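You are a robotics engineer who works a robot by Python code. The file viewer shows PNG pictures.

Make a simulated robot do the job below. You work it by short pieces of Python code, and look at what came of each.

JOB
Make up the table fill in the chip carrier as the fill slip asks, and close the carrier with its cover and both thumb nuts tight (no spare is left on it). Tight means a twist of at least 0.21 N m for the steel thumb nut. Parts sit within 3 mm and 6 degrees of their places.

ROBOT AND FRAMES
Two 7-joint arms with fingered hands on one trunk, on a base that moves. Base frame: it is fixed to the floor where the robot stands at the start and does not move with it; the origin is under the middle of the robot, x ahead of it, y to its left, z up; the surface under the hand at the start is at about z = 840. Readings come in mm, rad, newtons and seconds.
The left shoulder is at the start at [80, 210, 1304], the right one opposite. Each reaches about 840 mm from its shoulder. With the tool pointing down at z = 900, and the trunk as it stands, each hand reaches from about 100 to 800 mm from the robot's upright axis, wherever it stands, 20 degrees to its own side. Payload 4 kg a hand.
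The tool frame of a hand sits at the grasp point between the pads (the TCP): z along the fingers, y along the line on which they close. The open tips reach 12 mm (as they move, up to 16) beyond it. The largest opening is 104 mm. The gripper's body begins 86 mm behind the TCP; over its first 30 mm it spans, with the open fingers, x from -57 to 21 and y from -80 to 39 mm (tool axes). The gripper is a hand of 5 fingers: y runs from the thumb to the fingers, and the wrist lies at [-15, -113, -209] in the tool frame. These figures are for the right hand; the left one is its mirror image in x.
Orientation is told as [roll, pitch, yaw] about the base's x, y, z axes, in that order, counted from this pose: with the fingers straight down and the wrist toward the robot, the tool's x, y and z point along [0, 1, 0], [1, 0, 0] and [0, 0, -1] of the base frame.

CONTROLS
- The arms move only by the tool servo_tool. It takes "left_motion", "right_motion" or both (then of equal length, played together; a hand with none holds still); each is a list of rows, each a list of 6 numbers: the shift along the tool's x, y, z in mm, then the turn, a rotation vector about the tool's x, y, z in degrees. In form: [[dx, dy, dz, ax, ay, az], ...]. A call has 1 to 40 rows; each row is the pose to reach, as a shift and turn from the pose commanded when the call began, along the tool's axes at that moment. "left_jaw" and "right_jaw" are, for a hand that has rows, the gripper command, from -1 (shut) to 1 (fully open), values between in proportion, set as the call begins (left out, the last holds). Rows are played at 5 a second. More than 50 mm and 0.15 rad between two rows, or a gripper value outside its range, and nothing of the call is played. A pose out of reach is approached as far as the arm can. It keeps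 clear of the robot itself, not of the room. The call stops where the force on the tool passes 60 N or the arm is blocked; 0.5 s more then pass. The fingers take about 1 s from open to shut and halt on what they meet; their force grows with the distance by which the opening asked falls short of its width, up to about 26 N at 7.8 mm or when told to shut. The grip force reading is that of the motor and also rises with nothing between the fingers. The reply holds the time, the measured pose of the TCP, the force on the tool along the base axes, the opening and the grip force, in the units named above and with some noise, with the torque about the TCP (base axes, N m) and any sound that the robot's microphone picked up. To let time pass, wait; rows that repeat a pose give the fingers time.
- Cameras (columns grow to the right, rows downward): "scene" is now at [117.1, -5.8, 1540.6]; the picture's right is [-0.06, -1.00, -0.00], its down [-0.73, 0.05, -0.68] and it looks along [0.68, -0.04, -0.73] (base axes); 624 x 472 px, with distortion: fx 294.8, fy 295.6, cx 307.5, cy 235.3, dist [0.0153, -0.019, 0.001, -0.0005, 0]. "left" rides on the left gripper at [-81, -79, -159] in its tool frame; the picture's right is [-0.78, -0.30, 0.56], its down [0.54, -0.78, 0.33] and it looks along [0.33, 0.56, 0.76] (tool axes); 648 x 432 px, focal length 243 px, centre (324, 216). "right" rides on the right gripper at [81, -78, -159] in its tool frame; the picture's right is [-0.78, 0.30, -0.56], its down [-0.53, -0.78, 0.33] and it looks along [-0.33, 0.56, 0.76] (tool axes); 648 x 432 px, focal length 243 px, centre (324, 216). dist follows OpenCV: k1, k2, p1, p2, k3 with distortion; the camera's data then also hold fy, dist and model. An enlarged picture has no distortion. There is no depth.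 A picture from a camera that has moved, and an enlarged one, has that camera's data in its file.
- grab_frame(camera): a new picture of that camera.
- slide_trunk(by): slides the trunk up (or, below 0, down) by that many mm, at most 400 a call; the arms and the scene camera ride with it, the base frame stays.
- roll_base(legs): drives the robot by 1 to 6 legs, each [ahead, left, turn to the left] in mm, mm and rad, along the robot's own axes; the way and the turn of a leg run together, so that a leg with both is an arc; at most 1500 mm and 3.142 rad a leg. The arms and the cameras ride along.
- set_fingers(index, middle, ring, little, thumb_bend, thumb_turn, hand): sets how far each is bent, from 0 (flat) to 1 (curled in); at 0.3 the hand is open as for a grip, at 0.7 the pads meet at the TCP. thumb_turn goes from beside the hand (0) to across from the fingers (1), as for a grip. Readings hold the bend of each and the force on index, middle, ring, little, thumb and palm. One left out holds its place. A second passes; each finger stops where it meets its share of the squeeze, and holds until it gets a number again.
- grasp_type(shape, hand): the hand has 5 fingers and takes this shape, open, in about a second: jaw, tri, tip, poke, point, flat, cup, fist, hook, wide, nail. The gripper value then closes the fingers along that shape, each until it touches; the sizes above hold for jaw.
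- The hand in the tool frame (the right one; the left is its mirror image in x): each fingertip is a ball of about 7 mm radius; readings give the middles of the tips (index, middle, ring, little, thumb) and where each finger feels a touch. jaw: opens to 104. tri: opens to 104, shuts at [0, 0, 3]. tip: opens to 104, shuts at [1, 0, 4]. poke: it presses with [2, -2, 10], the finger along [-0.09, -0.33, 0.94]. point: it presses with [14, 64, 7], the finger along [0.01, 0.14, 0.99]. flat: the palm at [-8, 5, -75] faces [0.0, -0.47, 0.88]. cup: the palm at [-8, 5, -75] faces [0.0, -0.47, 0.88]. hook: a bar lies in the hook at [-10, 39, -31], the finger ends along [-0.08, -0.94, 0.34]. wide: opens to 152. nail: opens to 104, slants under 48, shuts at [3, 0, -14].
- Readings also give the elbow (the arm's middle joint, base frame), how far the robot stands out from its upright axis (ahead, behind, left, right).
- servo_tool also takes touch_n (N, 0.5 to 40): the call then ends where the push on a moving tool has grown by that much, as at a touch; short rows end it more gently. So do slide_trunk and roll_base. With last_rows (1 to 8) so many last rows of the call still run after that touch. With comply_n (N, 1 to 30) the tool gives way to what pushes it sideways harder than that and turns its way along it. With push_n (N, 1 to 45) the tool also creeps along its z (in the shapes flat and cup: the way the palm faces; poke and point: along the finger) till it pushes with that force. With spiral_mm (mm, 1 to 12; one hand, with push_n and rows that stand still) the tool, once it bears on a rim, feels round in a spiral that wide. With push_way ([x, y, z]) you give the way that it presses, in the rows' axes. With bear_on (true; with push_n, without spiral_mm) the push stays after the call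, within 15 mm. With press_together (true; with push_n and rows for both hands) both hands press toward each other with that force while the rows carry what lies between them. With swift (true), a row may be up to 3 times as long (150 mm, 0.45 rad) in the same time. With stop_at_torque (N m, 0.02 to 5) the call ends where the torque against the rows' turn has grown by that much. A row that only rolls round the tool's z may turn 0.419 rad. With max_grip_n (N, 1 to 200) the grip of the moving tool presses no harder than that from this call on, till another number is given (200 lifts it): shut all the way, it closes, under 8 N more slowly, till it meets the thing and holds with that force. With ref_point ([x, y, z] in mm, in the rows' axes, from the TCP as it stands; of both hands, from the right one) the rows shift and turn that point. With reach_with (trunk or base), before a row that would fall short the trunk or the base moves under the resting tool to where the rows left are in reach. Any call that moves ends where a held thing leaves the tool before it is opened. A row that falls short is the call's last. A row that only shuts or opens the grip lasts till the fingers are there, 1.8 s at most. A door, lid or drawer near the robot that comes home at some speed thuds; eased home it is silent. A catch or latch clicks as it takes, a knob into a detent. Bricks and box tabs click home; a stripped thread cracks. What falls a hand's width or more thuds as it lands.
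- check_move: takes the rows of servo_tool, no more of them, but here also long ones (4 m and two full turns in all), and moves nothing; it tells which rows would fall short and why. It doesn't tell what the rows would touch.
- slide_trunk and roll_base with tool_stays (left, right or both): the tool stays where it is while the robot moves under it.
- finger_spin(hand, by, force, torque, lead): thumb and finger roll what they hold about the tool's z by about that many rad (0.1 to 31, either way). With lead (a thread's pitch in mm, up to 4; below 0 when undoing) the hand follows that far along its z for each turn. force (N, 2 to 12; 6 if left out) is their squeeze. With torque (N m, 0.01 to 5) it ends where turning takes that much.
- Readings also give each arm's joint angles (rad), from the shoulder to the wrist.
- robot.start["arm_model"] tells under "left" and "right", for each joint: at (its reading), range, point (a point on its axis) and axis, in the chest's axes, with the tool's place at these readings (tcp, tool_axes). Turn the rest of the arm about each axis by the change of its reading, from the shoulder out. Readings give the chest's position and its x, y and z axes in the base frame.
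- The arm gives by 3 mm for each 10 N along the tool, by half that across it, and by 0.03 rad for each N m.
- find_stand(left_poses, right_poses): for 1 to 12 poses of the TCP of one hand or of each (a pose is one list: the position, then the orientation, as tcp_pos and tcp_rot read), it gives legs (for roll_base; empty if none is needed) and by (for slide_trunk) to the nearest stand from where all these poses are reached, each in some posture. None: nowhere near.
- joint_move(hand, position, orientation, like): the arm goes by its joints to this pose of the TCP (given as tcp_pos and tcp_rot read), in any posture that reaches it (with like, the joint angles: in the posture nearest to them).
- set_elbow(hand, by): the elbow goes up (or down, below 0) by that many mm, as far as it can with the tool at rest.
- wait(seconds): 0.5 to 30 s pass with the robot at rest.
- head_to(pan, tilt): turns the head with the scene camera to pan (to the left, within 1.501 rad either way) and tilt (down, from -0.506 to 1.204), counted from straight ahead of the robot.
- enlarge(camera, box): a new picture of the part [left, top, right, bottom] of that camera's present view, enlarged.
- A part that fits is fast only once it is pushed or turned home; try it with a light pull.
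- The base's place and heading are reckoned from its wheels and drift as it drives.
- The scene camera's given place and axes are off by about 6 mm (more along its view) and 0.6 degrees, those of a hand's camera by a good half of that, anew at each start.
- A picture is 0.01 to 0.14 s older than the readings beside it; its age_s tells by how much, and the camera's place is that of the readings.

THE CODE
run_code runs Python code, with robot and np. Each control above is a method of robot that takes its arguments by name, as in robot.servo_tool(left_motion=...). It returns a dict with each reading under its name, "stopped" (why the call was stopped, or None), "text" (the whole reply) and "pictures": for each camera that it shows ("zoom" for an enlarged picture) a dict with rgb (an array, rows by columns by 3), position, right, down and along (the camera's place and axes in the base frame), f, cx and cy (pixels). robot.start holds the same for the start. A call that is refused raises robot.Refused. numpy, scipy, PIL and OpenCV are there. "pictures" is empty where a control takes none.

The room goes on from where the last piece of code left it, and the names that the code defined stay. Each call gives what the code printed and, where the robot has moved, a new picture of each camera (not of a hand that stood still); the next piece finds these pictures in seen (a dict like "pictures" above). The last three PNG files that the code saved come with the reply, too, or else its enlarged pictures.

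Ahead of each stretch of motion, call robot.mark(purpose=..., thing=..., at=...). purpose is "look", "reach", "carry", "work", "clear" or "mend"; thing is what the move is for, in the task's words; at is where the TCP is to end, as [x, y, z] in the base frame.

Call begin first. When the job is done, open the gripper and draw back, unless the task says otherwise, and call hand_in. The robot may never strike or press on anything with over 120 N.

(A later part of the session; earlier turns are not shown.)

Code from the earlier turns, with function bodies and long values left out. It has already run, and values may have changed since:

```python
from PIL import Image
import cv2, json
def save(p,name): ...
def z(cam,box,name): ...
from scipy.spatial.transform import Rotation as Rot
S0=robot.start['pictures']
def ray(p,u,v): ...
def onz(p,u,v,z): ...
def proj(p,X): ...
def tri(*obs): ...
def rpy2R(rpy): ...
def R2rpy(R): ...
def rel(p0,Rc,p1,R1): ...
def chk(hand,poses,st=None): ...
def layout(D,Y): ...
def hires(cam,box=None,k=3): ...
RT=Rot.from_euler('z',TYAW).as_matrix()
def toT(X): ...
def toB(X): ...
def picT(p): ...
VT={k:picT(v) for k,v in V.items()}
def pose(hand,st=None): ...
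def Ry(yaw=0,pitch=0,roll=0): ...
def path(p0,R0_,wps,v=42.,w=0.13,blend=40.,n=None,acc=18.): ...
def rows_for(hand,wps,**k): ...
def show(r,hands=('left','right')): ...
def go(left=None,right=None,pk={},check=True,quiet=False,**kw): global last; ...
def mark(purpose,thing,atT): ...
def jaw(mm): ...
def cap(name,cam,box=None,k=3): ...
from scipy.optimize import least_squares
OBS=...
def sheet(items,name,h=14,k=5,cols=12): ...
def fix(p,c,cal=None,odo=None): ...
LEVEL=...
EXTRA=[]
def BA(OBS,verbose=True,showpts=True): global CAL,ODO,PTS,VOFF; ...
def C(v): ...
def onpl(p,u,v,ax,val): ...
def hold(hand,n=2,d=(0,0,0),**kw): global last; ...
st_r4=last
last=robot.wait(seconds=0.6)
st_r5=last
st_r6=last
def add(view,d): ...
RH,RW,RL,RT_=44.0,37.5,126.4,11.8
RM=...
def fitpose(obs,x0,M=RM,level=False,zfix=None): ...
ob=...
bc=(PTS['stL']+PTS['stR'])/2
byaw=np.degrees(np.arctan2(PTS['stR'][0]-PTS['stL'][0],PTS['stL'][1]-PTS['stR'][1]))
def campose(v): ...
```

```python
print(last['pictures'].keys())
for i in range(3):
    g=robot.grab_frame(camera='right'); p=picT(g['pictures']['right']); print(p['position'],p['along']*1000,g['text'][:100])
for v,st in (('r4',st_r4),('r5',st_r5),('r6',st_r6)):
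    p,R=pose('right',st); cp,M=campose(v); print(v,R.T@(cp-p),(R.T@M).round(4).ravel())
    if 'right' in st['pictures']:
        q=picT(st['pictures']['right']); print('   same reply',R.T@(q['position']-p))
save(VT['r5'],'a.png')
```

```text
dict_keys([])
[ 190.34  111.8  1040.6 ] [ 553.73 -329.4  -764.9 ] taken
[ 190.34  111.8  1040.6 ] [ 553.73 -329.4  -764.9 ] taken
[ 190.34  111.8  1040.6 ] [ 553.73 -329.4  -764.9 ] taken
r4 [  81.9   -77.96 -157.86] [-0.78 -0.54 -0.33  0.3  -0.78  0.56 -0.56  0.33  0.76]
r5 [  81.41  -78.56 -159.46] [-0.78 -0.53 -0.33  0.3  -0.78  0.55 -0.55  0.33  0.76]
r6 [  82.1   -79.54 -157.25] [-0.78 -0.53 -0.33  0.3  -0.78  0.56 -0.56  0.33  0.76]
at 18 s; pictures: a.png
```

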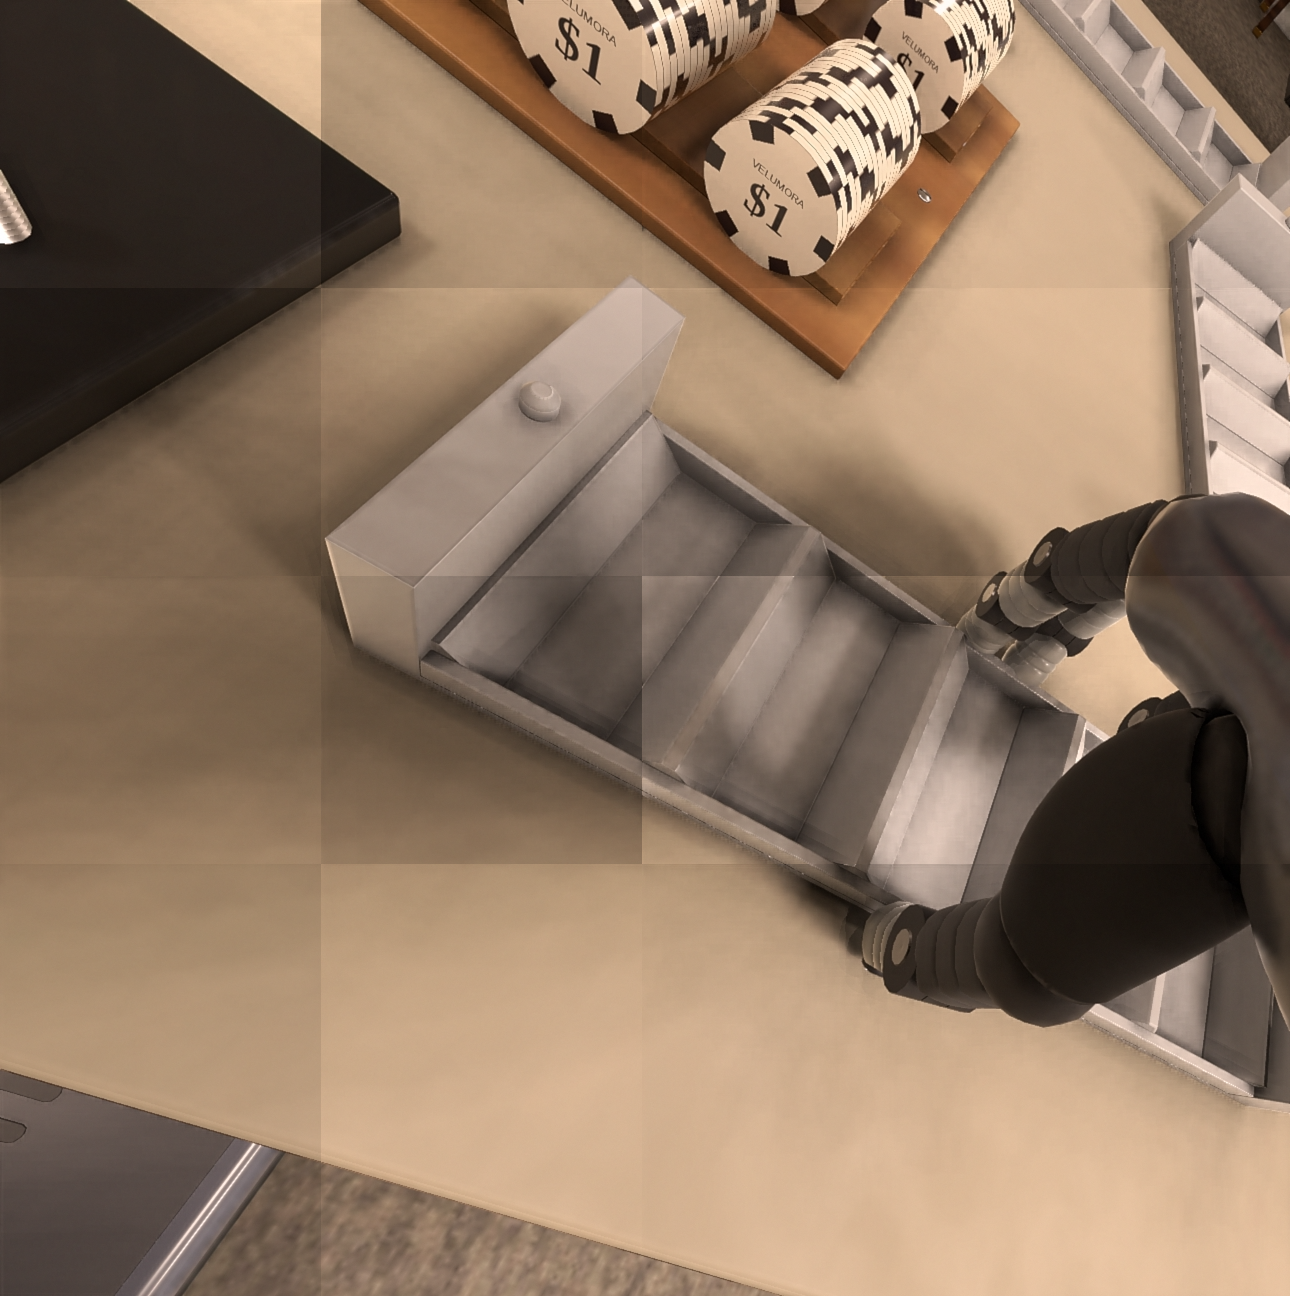

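```python
Mx=np.diag([-1,1,1.])
def camM(p): return np.stack([p['right'],p['down'],p['along']],1)
Ar=rpy2R([0.0005,0.002,0.0]).T@camM(S0['right']); Al=rpy2R([-0.001,0.002,0.001]).T@camM(S0['left'])
Al2=Mx@Al@np.diag([-1,1,1.])
A5=pose('right',st_r5)[1].T@camM(VT['r5'])
print(np.round(Ar,4)*1000,np.round(Al2,4)*1000,np.round(A5,4)*1000,sep='\n')
u,_,vt=np.linalg.svd(Ar+Al2+0.5*A5); MN=dict(right=u@vt); MN['left']=Mx@MN['right']@np.diag([-1,1,1.])
ON=dict(right=np.array([81.4,-78.5,-159.0]),left=np.array([-81.4,-78.5,-159.0]))
def tcp_of(p,hand):
    u,_,vt=np.linalg.svd(camM(p)); R=u@vt@MN[hand].T; return np.array(p['position'])-R@ON[hand],R
def pose(hand,st=None):
    if st is not None: return toT(st[hand+'_tcp_pos']), RT.T@rpy2R(st[hand+'_tcp_rot'])
    return tcp_of(picT(robot.grab_frame(camera=hand)['pictures'][hand]),hand)
for v in ('r3','r4','r5','r6'):
    p,R=tcp_of(VT[v],'right'); print(v,p,np.degrees(R2rpy(R)))
x3=fitpose(dict(r3=dict(FL=(621,319),FL2=(670,358),NL=(342,573),NL2=(421,613),NLb=(363,661),NL2b=(425,688),NR2b=(1190,1083))),[282,-344,840,0,0,0],level=True)
x5=fitpose(dict(r5=dict(FL=(632,278),FL2=(685,317),NL=(326,539),NL2=(414,588),NLb=(353,646),NL2b=(421,677),NR2b=(1241,1100))),[282,-344,840,0,0,0],level=True)
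x6=fitpose(dict(r6=ob['r6']),[268,30,870,0,0,0])
```

```text
[[-775.7 -536.  -333.3]
 [ 297.7 -776.2  555.8]
 [-556.6  332.   761.6]]
[[-775.1 -536.3 -333.9]
 [ 296.9 -775.7  557. ]
 [-557.8  332.6  760.5]]
[[-777.9 -533.1 -333. ]
 [ 295.6 -777.8  554.7]
 [-554.7  333.   762.5]]
r3 [ 282.44 -343.58  867.94] [-0.35  0.19  0.92]
r4 [ 279.93 -344.    852.08] [0.   0.02 0.61]
r5 [ 280.12 -343.77  852.72] [ 0.07 -0.01  0.56]
r6 [268.33  31.28 880.9 ] [ 0.34  0.16 -0.05]
   r3 {'FL': (1.1, -0.5), 'FL2': (2.7, -1.6), 'NL': (0.1, -0.8), 'NL2': (-0.9, 2.2), 'NLb': (0.8, -0.1), 'NL2b': (-1.2, 4.0), 'NR2b': (-12.4, -0.9)}
pose [ 282.08 -345.69  840.67   -0.      0.      0.34] ± [0.18 0.15 0.47 0.01 0.01 0.1 ]
   r5 {'FL': (2.5, -2.8), 'FL2': (3.8, 0.1), 'NL': (-0.5, 0.2), 'NL2': (-1.0, 0.3), 'NLb': (1.5, -0.2), 'NL2b': (-1.1, 2.9), 'NR2b': (-18.7, -1.2)}
pose [ 278.1  -346.5   841.06   -0.      0.     -0.1 ] ± [0.2  0.16 0.45 0.01 0.01 0.09]
   r6 {'FL': (0.2, 2.2), 'FL2': (2.8, -3.4), 'NL': (-1.4, -1.1), 'NL2': (-0.9, -1.2), 'NLb': (2.2, 5.7), 'NL2b': (0.4, 7.6), 'NR2b': (-1.3, -0.7)}
pose [265.97  28.08 871.83   1.2    0.93  -0.1 ] ± [0.2  0.12 0.38 0.16 0.29 0.12]
at 18 s; pictures: none, as the robot has not moved
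```

```python
def circ(X,r,n,k=40):
    n=np.array(n,float); n/=np.linalg.norm(n); a=np.cross(n,[0.3,0.5,0.81]); a/=np.linalg.norm(a); b=np.cross(n,a)
    t=np.linspace(0,2*np.pi,k)[:,None]; return np.array(X)+r*(np.cos(t)*a+np.sin(t)*b)
def overlay(v,curves,box,k=3,col=(0,255,255)):
    c=C(v); im=cv2.warpAffine(c['rgb'],np.array([[k,0,-box[0]*k],[0,k,-box[1]*k]],float),(int((box[2]-box[0])*k),int((box[3]-box[1])*k)),flags=cv2.INTER_CUBIC)
    im=np.clip(255*(im/255.)**0.7,0,255).astype(np.uint8)
    for cu in curves:
        q=(proj(c,cu)-box[:2])*k; cv2.polylines(im,[np.round(q*16).astype(np.int32)],False,col,1,cv2.LINE_AA,4)
    return im
def tipsO(v,hand,tips,box,k=3):
    p,R=tcp_of(VT[v],hand); return overlay(v,[circ(p+R@np.array(t),7,p+R@np.array(t)-C(v)['position']) for t in tips],box,k)
t3=[[8.1,52,4.4],[-9.3,51.9,4.1],[-0.1,-53.7,3.9]]; t5=[st_r5['right_fingertips'][i] for i in (0,1,4)]
im=np.vstack([np.hstack([tipsO('r3','right',t3,[920,540,1120,720],4),tipsO('r3','right',t3,[800,900,1000,1080],4)]),np.hstack([tipsO('r5','right',t5,[920,540,1120,720],4),tipsO('r5','right',t5,[800,850,1000,1030],4)])])
Image.fromarray(im).save('a.png')
```

```text
at 18 s; pictures: a.png
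```

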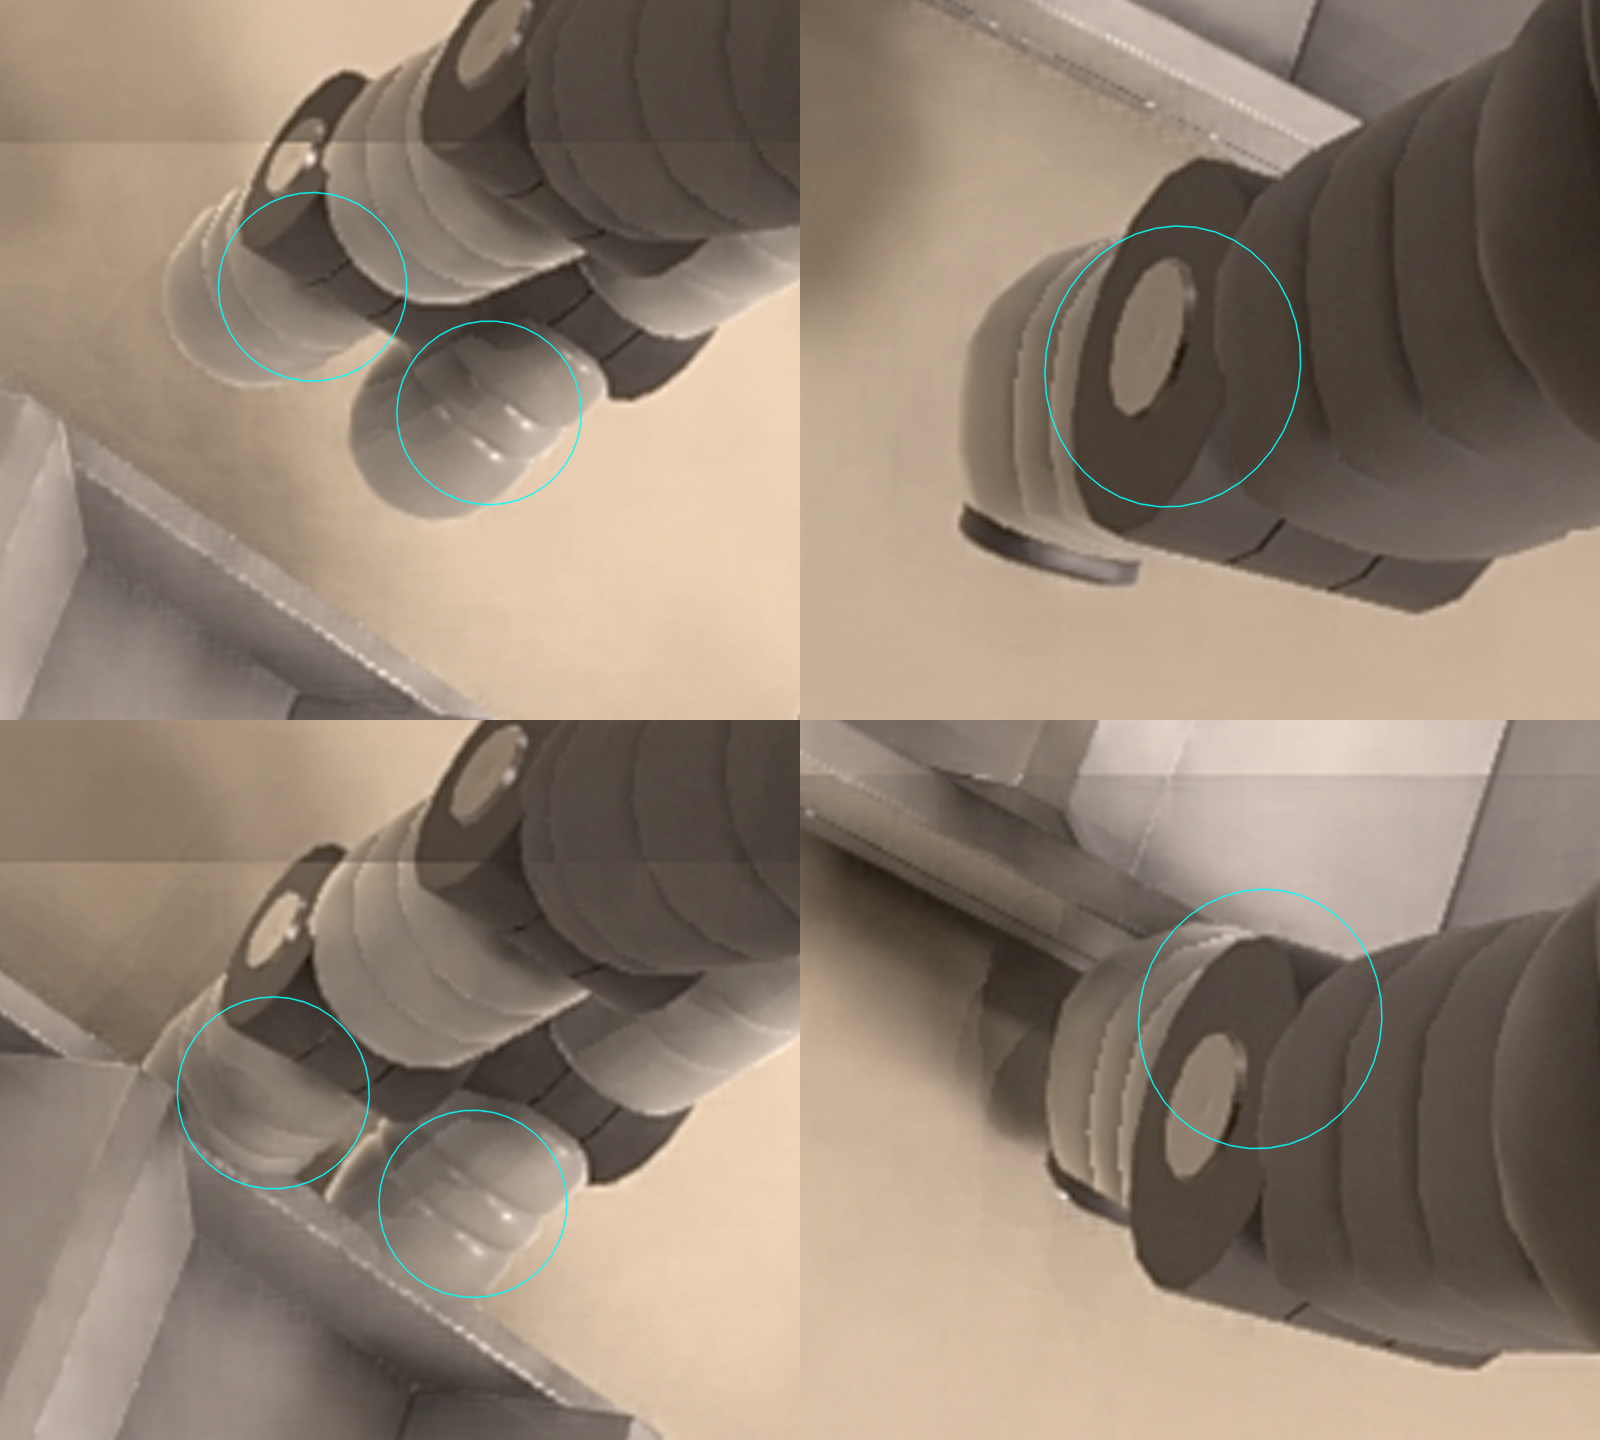

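```python
tl2=[[-9.1,58,3.3],[9,59.3,3.6],[-0.5,-60,1.6]]; tr2=[[9.1,58.3,3.7],[-9,59,3.8],[-0.1,-59.5,1.8]]
im=np.vstack([np.hstack([tipsO('l2','left',tl2,[150,530,350,710],4),tipsO('l2','left',tl2,[300,950,500,1130],4)]),np.hstack([tipsO('r2','right',tr2,[920,520,1120,700],4),tipsO('r2','right',tr2,[800,930,1000,1110],4)])])
Image.fromarray(im).save('a.png')
```

```text
at 18 s; pictures: a.png
```

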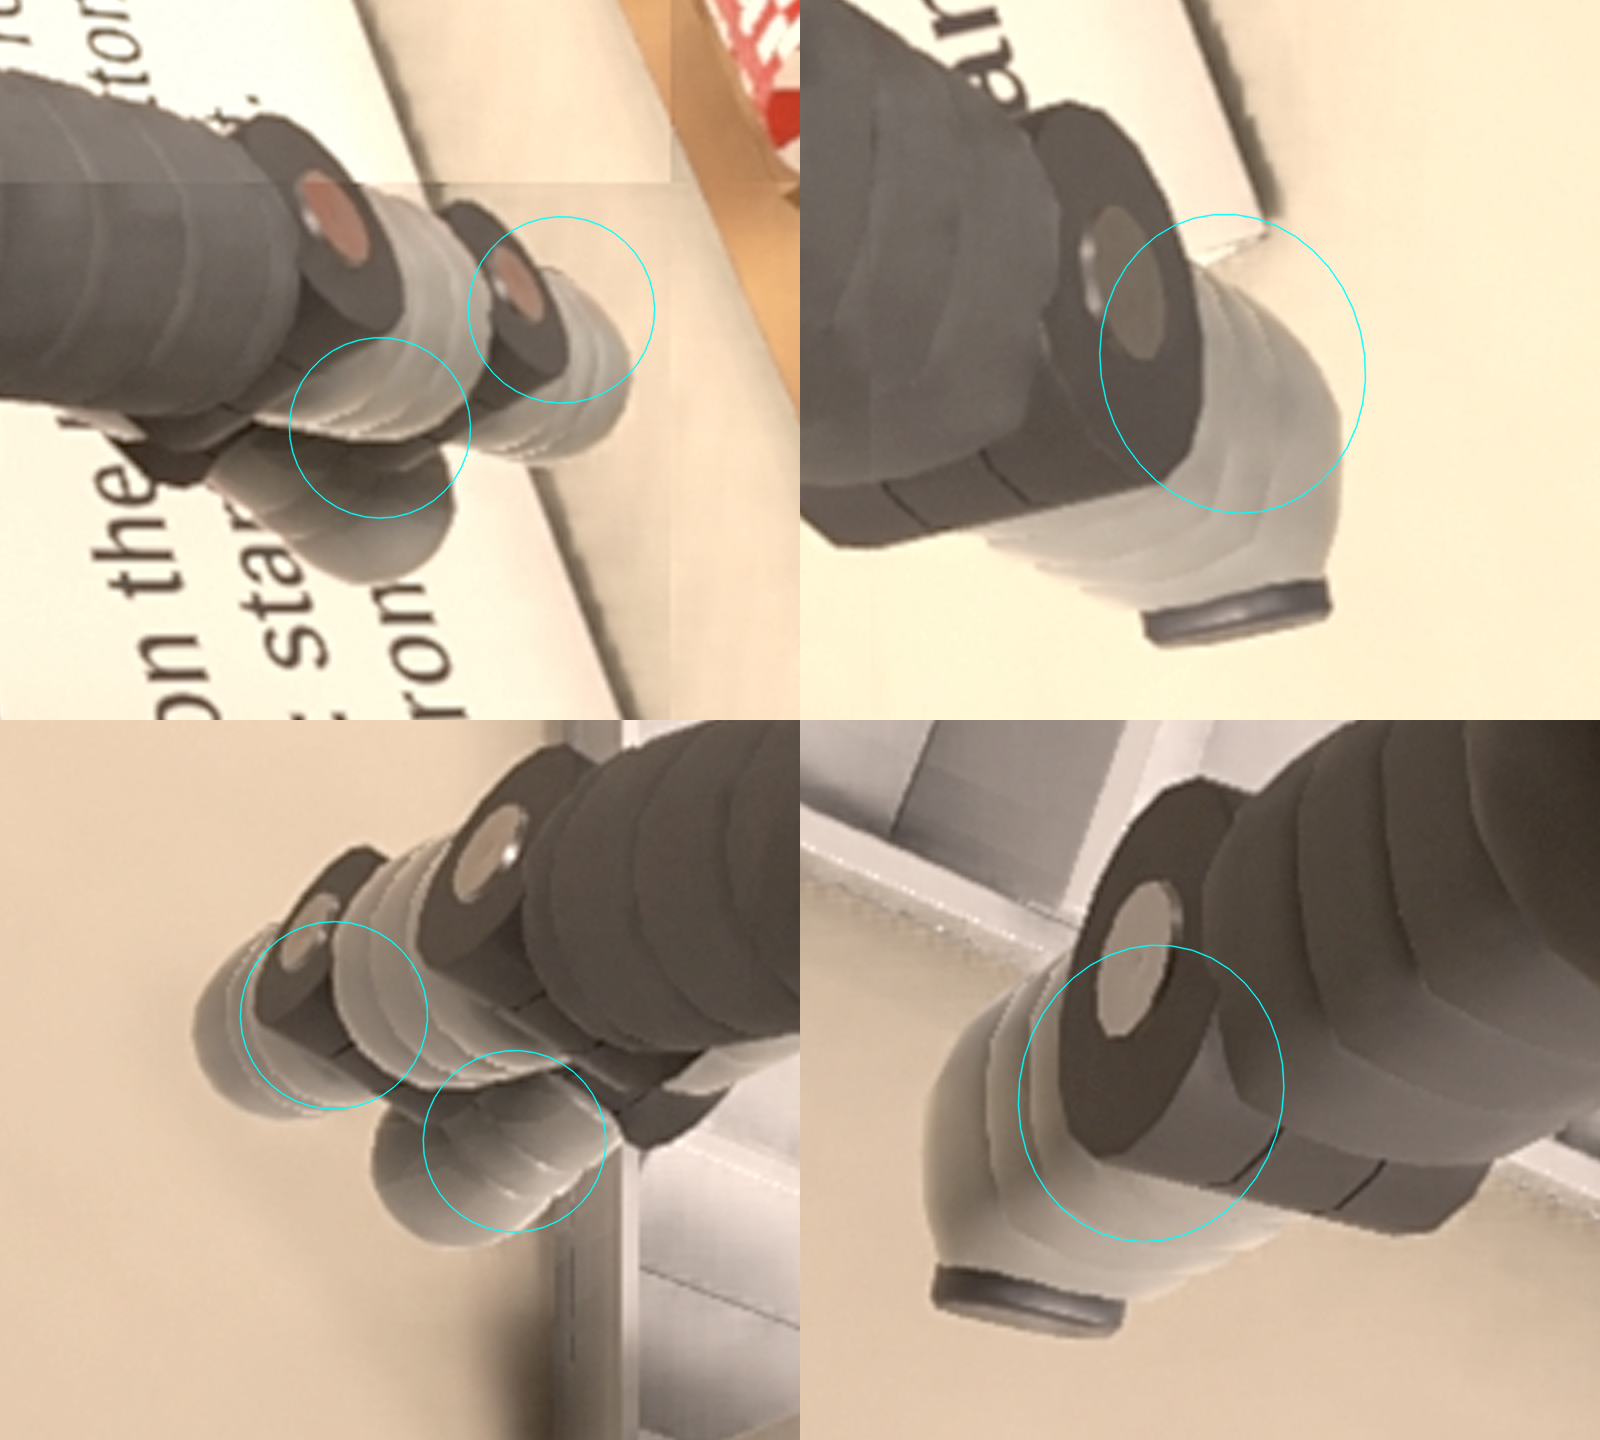

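```python
TIPOBS=[]
def tipobs(v,hand,tip,off,sig):
    p,R=tcp_of(VT[v],hand); X=p+R@np.array(tip); TIPOBS.append((v,X,proj(C(v),X)[0]+off,sig))
for t,o,s in zip(tl2,[(-5.8,15),(-4,16.5),(-9,21)],(1.2,1.2,4)): tipobs('l2','left',t,np.array(o),s)
for t,o,s in zip(tr2,[(-12,3),(-12.8,4),(-21,10)],(1.2,1.2,4)): tipobs('r2','right',t,np.array(o),s)
for t,o,s in zip(t3,[(-14,2),(-12.5,4),(-19,7)],(1.2,1.2,4)): tipobs('r3','right',t,np.array(o),s)
OBS['A_NLb'].pop('s2'); OBS['A_NLb'].pop('r2'); add('r2',dict(A_NLb=(369,779)))
EXTRA[3]=lambda P,Cc:np.concatenate([(proj(Cc[v],X)[0]-uv)/s for v,X,uv,s in TIPOBS])
BA(OBS)
print([ (v,(proj(C(v),X)[0]-uv).round(1)) for v,X,uv,s in TIPOBS])
x5=fitpose(dict(r5=dict(FL=(632,278),FL2=(685,317),NL=(326,539),NL2=(414,588),NLb=(353,646),NL2b=(421,677))),[282,-344,840,0,0,0],level=True)
ob['r6'].pop('NR2b')
xr=fitpose(ob,[268,30,870,0,0,0])
bc=(PTS['stL']+PTS['stR'])/2; byaw=np.degrees(np.arctan2(PTS['stR'][0]-PTS['stL'][0],PTS['stL'][1]-PTS['stR'][1]))
print('base centre',bc,byaw,(PTS['bFL']+PTS['bFR']+PTS['bNL']+PTS['bNR'])/4)
```

```text
s [  0.4  -1.4 -14.   -7.7  -1.7  -4.1] ± [1.6 1.2 0.8 1.6 2.  1.1]
l [ 2.5 -5.   4.4  4.4 -3.2 -4.1] ± [0.6 0.6 0.7 2.  2.2 1.4]
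r [ 1.4  1.4  6.8 -1.2 -2.1 -2.3] ± [0.4 0.4 0.6 1.3 1.5 1.1]
l1 rms 0.38 [ 0.   0.1  0.  -0.6 -0.1 -0.3] []
l2 rms 0.52 [-0.   0.1 -0.3 -0.2  0.2  0.5] []
l6 rms 0.57 [ 0.1 -0.4  0.3  1.2 -0.1 -0.3] []
r1 rms 0.80 [ 0.  -0.1 -0.3  0.4 -0.2  0. ] []
r2 rms 0.57 [-0.2  0.   0.8 -0.2 -0.2 -0.7] []
r3 rms 0.64 [-0.   0.4 -0.1 -0.3  0.1  0. ] []
r6 rms 0.37 [ 0.2 -0.2 -0.1  0.2  0.1  0.5] []
s0 rms 0.72 [ 0.  -0.  -0.1  0.1 -0.1  0.1] []
s1 rms 0.57 [-0.   0.  -0.  -0.1  0.1  0.3] []
s2 rms 0.60 [-0.  -0.   0.  -0.  -0.   0.1] []
s6 rms 0.63 [ 0.   0.   0.  -0.1 -0.  -0.5] []
trNR [ 380.6 -263.2  844.8] [0.5 0.4 0.7]
trFR [ 579.6 -261.9  845. ] [0.9 0.5 0.7]
trNL [377.7 300.4 844.9] [0.7 0.6 0.7]
trFL [576.2 301.7 844.9] [1.  0.7 0.7]
tabR [722.4 -55.6 845.7] [1.1 0.6 1. ]
tabL [730.5 294.4 845.7] [1.8 1.  1. ]
nutR [ 632.1 -218.9  853.3] [0.8 0.5 0.7]
B_FL [ 764.5 -153.8  884.2] [1.  0.7 0.5]
B_FL2 [ 764.1 -164.8  884.3] [1.  0.6 0.5]
pinBR [ 725.6 -399.6  888.9] [2.  1.  1.1]
pinCF [ 624.1 -393.6  889.1] [1.2 0.8 0.9]
pinAL [ 284.3 -227.9  889.4] [0.5 0.4 1. ]
pinAR [ 287.1 -468.5  889.4] [0.7 1.1 1.1]
A_FL [ 322.5 -222.1  884.3] [0.5 0.3 0.5]
A_FL2 [ 322.2 -233.7  884.3] [0.5 0.3 0.5]
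A_NL [ 247.4 -222.5  884.2] [0.4 0.4 0.5]
A_NL2 [ 247.9 -234.2  884.3] [0.4 0.3 0.5]
bpL [272.3 149.  855.9] [0.6 0.5 1.6]
stR [ 274.3 -146.2  871.6] [0.5 0.4 0.7]
stL [271.9 203.1 871.7] [0.5 0.4 0.7]
bFL [325.7 227.  851.1] [0.5 0.4 0.7]
bFR [ 328.7 -170.2  851.3] [0.5 0.3 0.6]
H_FL [308.6 150.6 918.1] [0.6 0.3 0.8]
H_FL2 [308.5 138.6 916.5] [0.6 0.3 0.8]
H_NL [233.3 150.7 918.1] [0.4 0.4 0.9]
H_NL2 [233.2 138.5 918.2] [0.4 0.4 0.9]
bNR [ 221.  -171.1  851.2] [0.6 0.8 0.7]
bNL [218.3 226.1 851.2] [0.6 0.4 0.7]
H_NLb [233.2 152.5 874. ] [0.5 0.4 0.8]
A_NLb [ 247.4 -222.4  840.1] [0.4 0.4 0.3]
[('l2', array([0.9, 0.5])), ('l2', array([-0.8, -1.4])), ('l2', array([2. , 1.3])), ('r2', array([-1. ,  0.1])), ('r2', array([ 0.7, -0.7])), ('r2', array([1.1, 1. ])), ('r3', array([0.5, 0.8])), ('r3', array([-0.2, -0.9])), ('r3', array([-0.6,  2.3]))]
   r5 {'FL': (-0.6, -1.5), 'FL2': (0.5, 1.0), 'NL': (0.5, 0.4), 'NL2': (-0.8, -0.3), 'NLb': (1.9, -1.1), 'NL2b': (-1.1, 1.6)}
pose [ 282.36 -349.22  840.44    0.      0.      0.08] ± [0.29 0.13 0.41 0.01 0.01 0.13]
   s6 {'FL': (1.6, 0.0), 'FL2': (0.1, -0.6), 'NL': (0.4, 2.7), 'NL2': (-1.5, 2.9), 'FR2': (-1.1, -0.6), 'FR': (-2.5, -0.2), 'NR2': (0.8, 0.6), 'NR': (-2.1, 0.8), 'NRb': (-0.6, 0.3), 'NR2b': (-0.8, 0.1)}
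   r6 {'FL': (-1.6, 0.2), 'FL2': (0.7, -4.9), 'NL': (0.7, -0.4), 'NL2': (0.3, -0.9), 'NLb': (1.4, 0.5), 'NL2b': (-0.8, 2.3)}
   l6 {'FL': (0.7, 0.1), 'FL2': (-0.8, 0.4), 'NL': (1.4, -0.9), 'NL2': (-1.8, 0.7), 'NLb': (1.3, -0.7), 'FLb': (0.7, -1.4)}
pose [270.94  25.94 869.53   2.17   0.21   0.13] ± [0.14 0.11 0.31 0.14 0.16 0.05]
base centre [273.14  28.46 871.66] 0.3931120484372515 [273.42  27.94 851.2 ]
at 18 s; pictures: none, as the robot has not moved
```

```python
def RV(d): return Rot.from_rotvec(np.radians(d)).as_matrix()
def inhand(hand,x):
    p,R=pose(hand); return R.T@(x[:3]-p),R.T@RV(x[3:])
def tcp_for(ih,X,rv):
    R=RV(rv)@ih[1].T; return np.array(X,float)-R@ih[0],R
BC=np.array([273.3,28.2]); BY=0.39; BZ=851.0
ih=inhand('right',xr); print(ih[0])
tg=tcp_for(ih,[*BC,859],[0,0,BY]); print(tg[0],np.degrees(R2rpy(tg[1])))
mark('carry','first rack',tcp_for(ih,[*BC,BZ],[0,0,BY])[0])
go(right=[tg],pk=dict(v=5,acc=3,w=0.02))
```

```text
[-5.41  2.64 11.33]
[270.63  33.96 870.15] [-1.83 -0.05  0.2 ]
t=19.3 stopped: None
  right T [271.8  32.7 870.9] rpy° [-2.12 -0.17 -0.  ] F [-0.1 -0.2 -2. ] M [-0.01  0.01  0.  ] open 65.3 grip 21.7 ff [8.6, 11.8, 0.0, 0.0, 20.5, 0.0] elbow [ -94. -137. 1072.]
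  > right_touch: [[9.5, 39.7, 3.8], [-8.2, 40.5, 4.1], -, -, [-1.3, -34.8, 3.4]]
  > right joints allow a turn about the tool's z of: [0.0, -4.887]
at 19 s; pictures: scene, right
```

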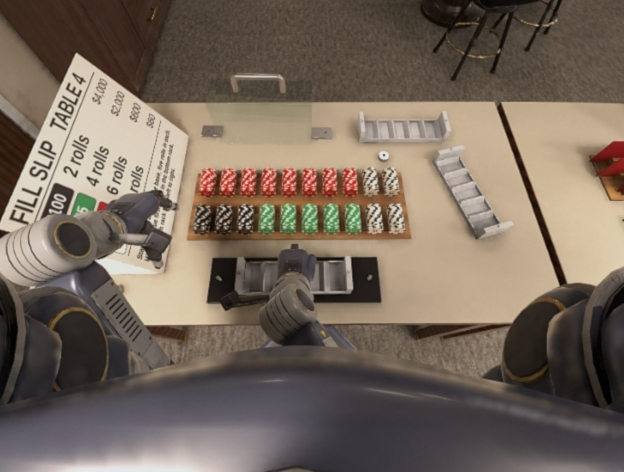

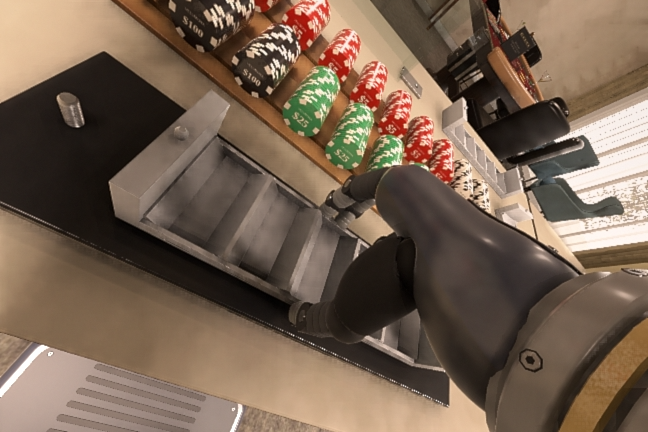

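```python
def rackcurves(x):
    R=RV(x[3:]); cs=[]
    for sgn in (1,-1):
        cs.append(np.array([(RW,RL,RH),(RW,RL-RT_,RH),(-RW,RL-RT_,RH),(-RW,RL,RH),(RW,RL,RH)])*[1,sgn,1])
        cs.append(np.array([(-RW,RL,RH),(-RW,RL,0),(RW,RL,0),(RW,RL,RH)])*[1,sgn,1])
    cs.append(np.array([(-RW,RL,0),(-RW,-RL,0)])); cs.append(np.array([(RW,RL,14),(RW,-RL,14)]))
    return [c@R.T+x[:3] for c in cs]
def studcurves(): return [circ(PTS[s],4.2,[0,0,1]) for s in ('stL','stR')]+[np.array([PTS[n] for n in ('bFL','bFR','bNR','bNL','bFL')])]
def objnow(hand,ih):
    p,R=pose(hand); return np.r_[p+R@ih[0],np.degrees(Rot.from_matrix(R@ih[1]).as_rotvec())]
xn=objnow('right',ih); print(xn)
cap('s7','scene',[200,240,392,312],6); cap('r7','right',[0,60,430,420]); cap('l7','left',[420,200,636,344],3)
cu=rackcurves(xn)+studcurves()
Image.fromarray(overlay('s7',cu,[0,50,1150,420],1.5)).save('a.png')
Image.fromarray(overlay('r7',cu,[100,0,1290,1000],1.3)).save('b.png')
Image.fromarray(overlay('l7',cu,[0,0,648,432],2)).save('c.png')
```

```text
[274.75  27.51 858.21  -0.12  -0.08   0.08]
at 19 s; pictures: a.png, b.png, c.png
```

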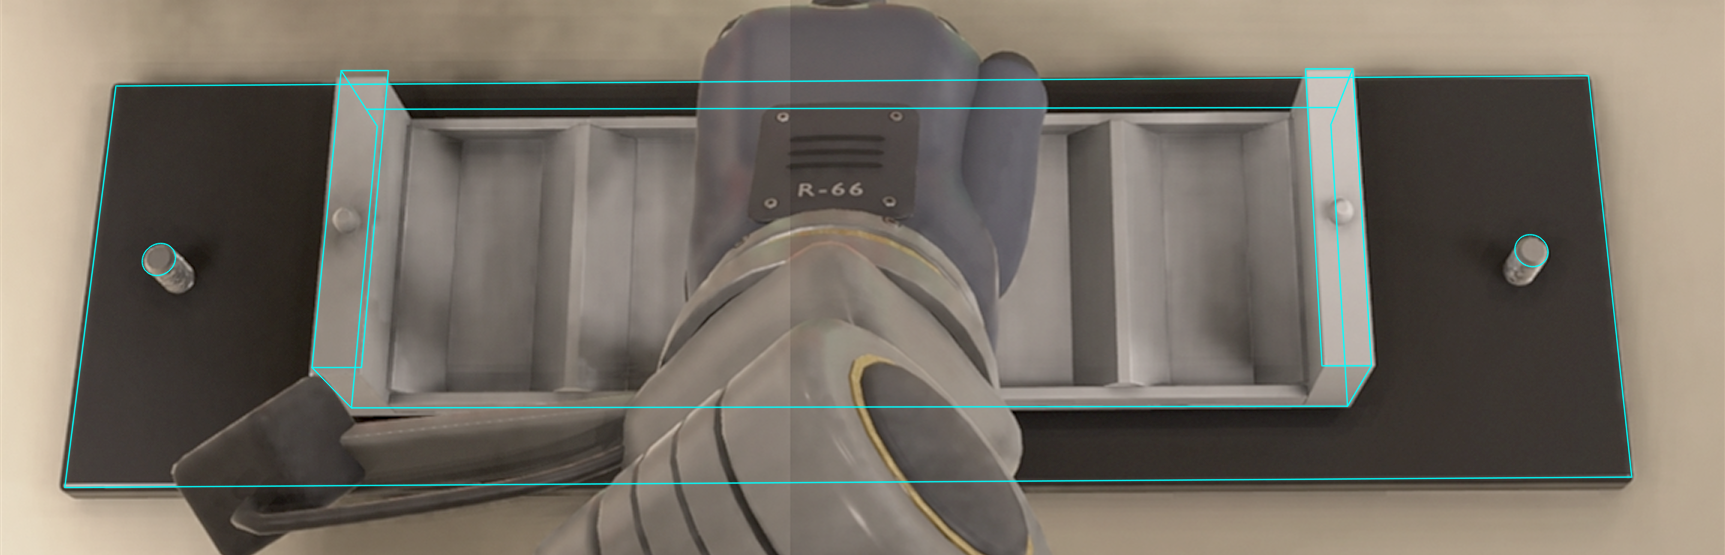

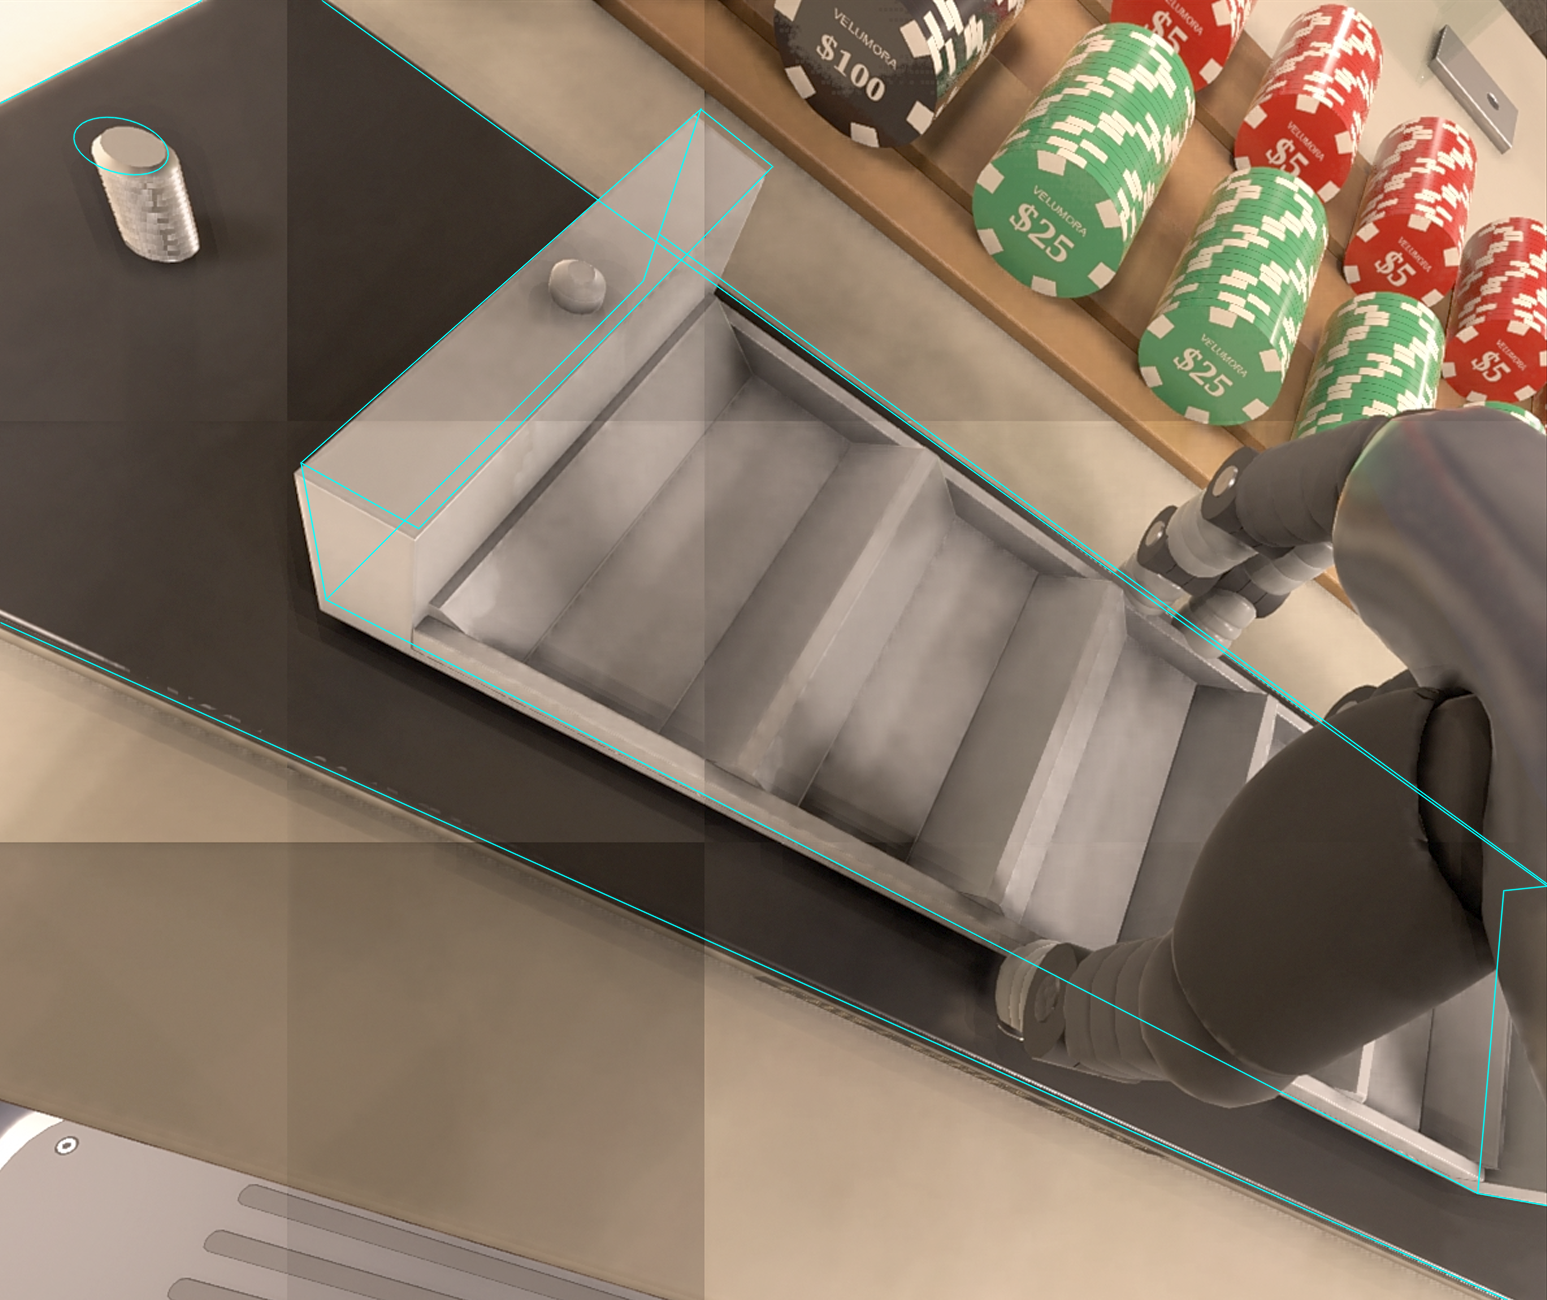

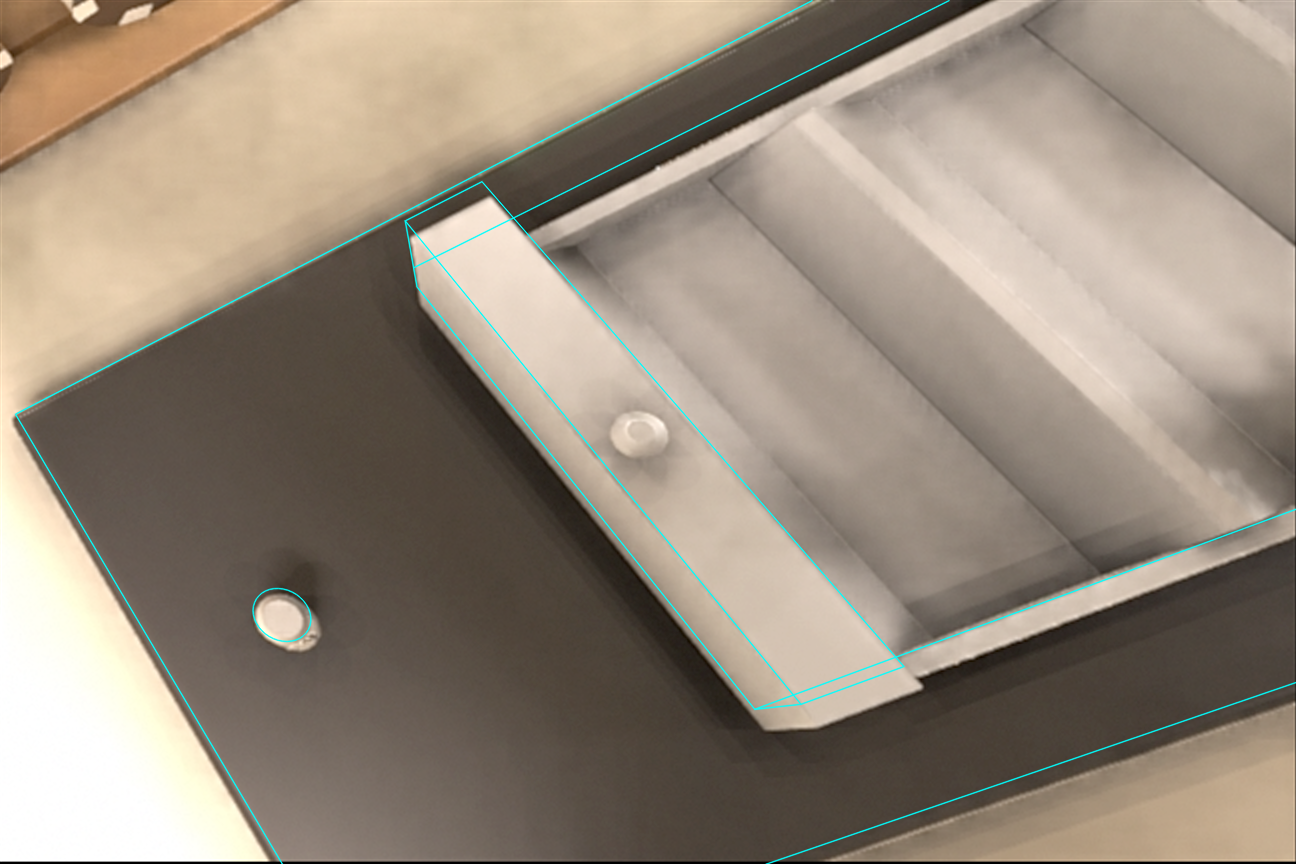

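```python
def down(hand,dz,step=1.5,dxy=(0,0),**kw):
    global last
    p,R=pose(hand); n=max(1,int(np.ceil(abs(dz)/step)))
    rows=[[float(x) for x in R.T@np.array([dxy[0]*min(1,(i+1)/2),dxy[1]*min(1,(i+1)/2),-dz*(i+1)/n])]+[0,0,0] for i in range(n)]
    last=robot.servo_tool(**{hand+'_motion':rows},**kw); show(last,[hand]); return last
down('right',11,1.5,dxy=(-0.4,0.3),touch_n=6)
print(objnow('right',ih))
```

```text
t=21.4 stopped: stopped in row 8 (right hand): the force on the tool changed by as much as was asked; the commanded pose now lies on the row's line, as far along as the tool got
  right T [271.2  32.8 866.1] rpy° [-1.95 -0.06 -0.06] F [-0.6  1.1 -0.6] M [0.02 0.05 0.04] open 65.4 grip 21.8 ff [8.5, 11.9, 0.0, 0.0, 20.8, 0.1] elbow [-100. -139. 1068.]
  > right_touch: [[9.4, 40.1, 3.9], [-8.5, 40.1, 3.9], -, -, [-0.4, -35.2, 2.9]]
  > right joints allow a turn about the tool's z of: [0.0, -4.887]
  > stopped in row 8 (right hand): the force on the tool changed by as much as was asked; the commanded pose now lies on the row's line, as far along as the tool got
[273.7   27.28 853.39  -0.18   0.     0.07]
at 21 s; pictures: scene, right
```

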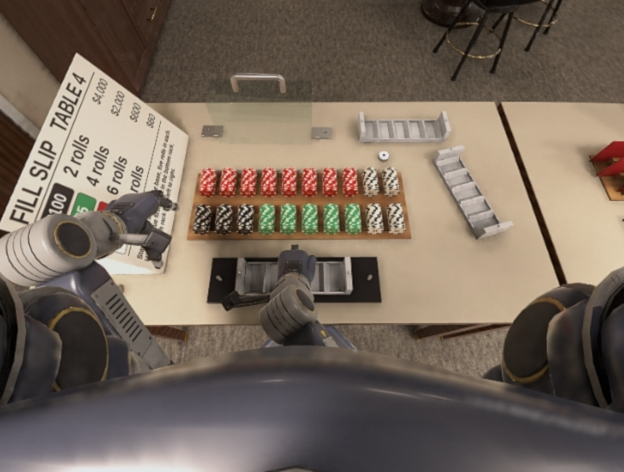

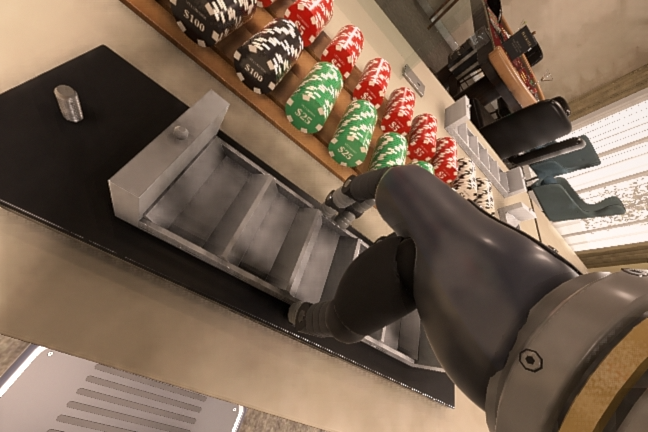

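```python
mark('work','first rack',[271,33,863])
hold('right',5,push_n=12,comply_n=2)
print(objnow('right',ih))
```

```text
t=22.6 stopped: None
  right T [271.7  33.5 864.8] rpy° [-1.78 -0.34 -0.06] F [-0.2  0.1  9.1] M [0.04 0.05 0.03] open 65.4 grip 22.0 ff [8.7, 12.6, 0.1, 0.0, 21.9, 0.1] elbow [ -98. -139. 1071.]
  > left_mean force: [0.0, 0.18, 0.11]
  > right_mean force: [-0.67, 0.52, 7.68]
  > right_touch: [[8.4, 40.0, 3.8], [-8.4, 40.7, 4.5], -, -, [-0.4, -34.5, 3.9]]
  > right joints allow a turn about the tool's z of: [0.0, -4.887]
  tips [[9.2, 43.7, 3.8], [-9.0, 44.1, 3.7], [0.3, -39.6, 2.9]]
[273.94  28.32 853.41  -0.04  -0.25   0.04]
at 23 s; pictures: scene
```

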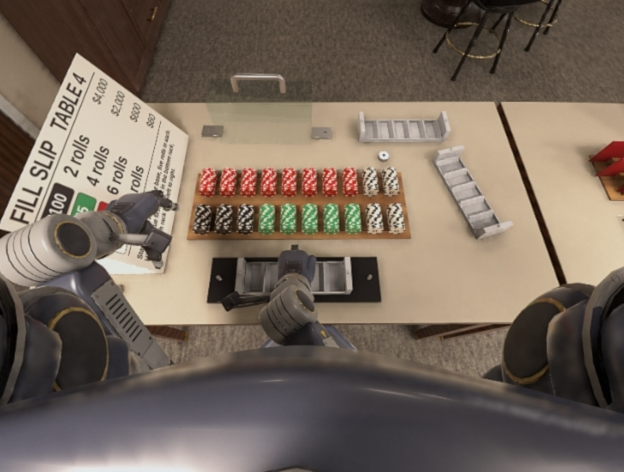

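```python
pa=cap('r8z','right',[90,185,198,257],6); pb=cap('r8y','right',[360,320,468,392],6)
im=np.hstack([pa['rgb'][:432,:648],pb['rgb'][:432,:648]]); Image.fromarray(np.clip(255*(im/255.)**0.5,0,255).astype(np.uint8)).resize((1944,648),Image.BICUBIC).save('a.png')
im=np.hstack([overlay('r4',[],[340,160,440,260],6),overlay('r3',[],[340,210,440,310],6)]); Image.fromarray(np.clip(255*(im/255.)**0.7,0,255).astype(np.uint8)).save('b.png')
xb=PTS['bFR']
for v,pts in (('r3',[(396,240),(401,247),(401,276)]),('r4',[(396,189),(400,196),(401,230)])):
    print(v,[onpl(C(v),u,w,0,xb[0]) for u,w in pts])
```

```text
Traceback (most recent call last):
  File "code38", line 3, in <module>
    im=np.hstack([pa['rgb'][:432,:648],pb['rgb'][:432,:648]]); Image.fromarray(np.clip(255*(im/255.)**0.5,0,255).astype(np.uint8)).resize((1944,648),Image.BICUBIC).save('a.png')
ValueError: all the input array dimensions except for the concatenation axis must match exactly, but along dimension 0, the array at index 0 has size 432 and the array at index 1 has size 431
at 23 s; pictures: 247_zoom.png, 248_zoom.png, 249_zoom.png
```

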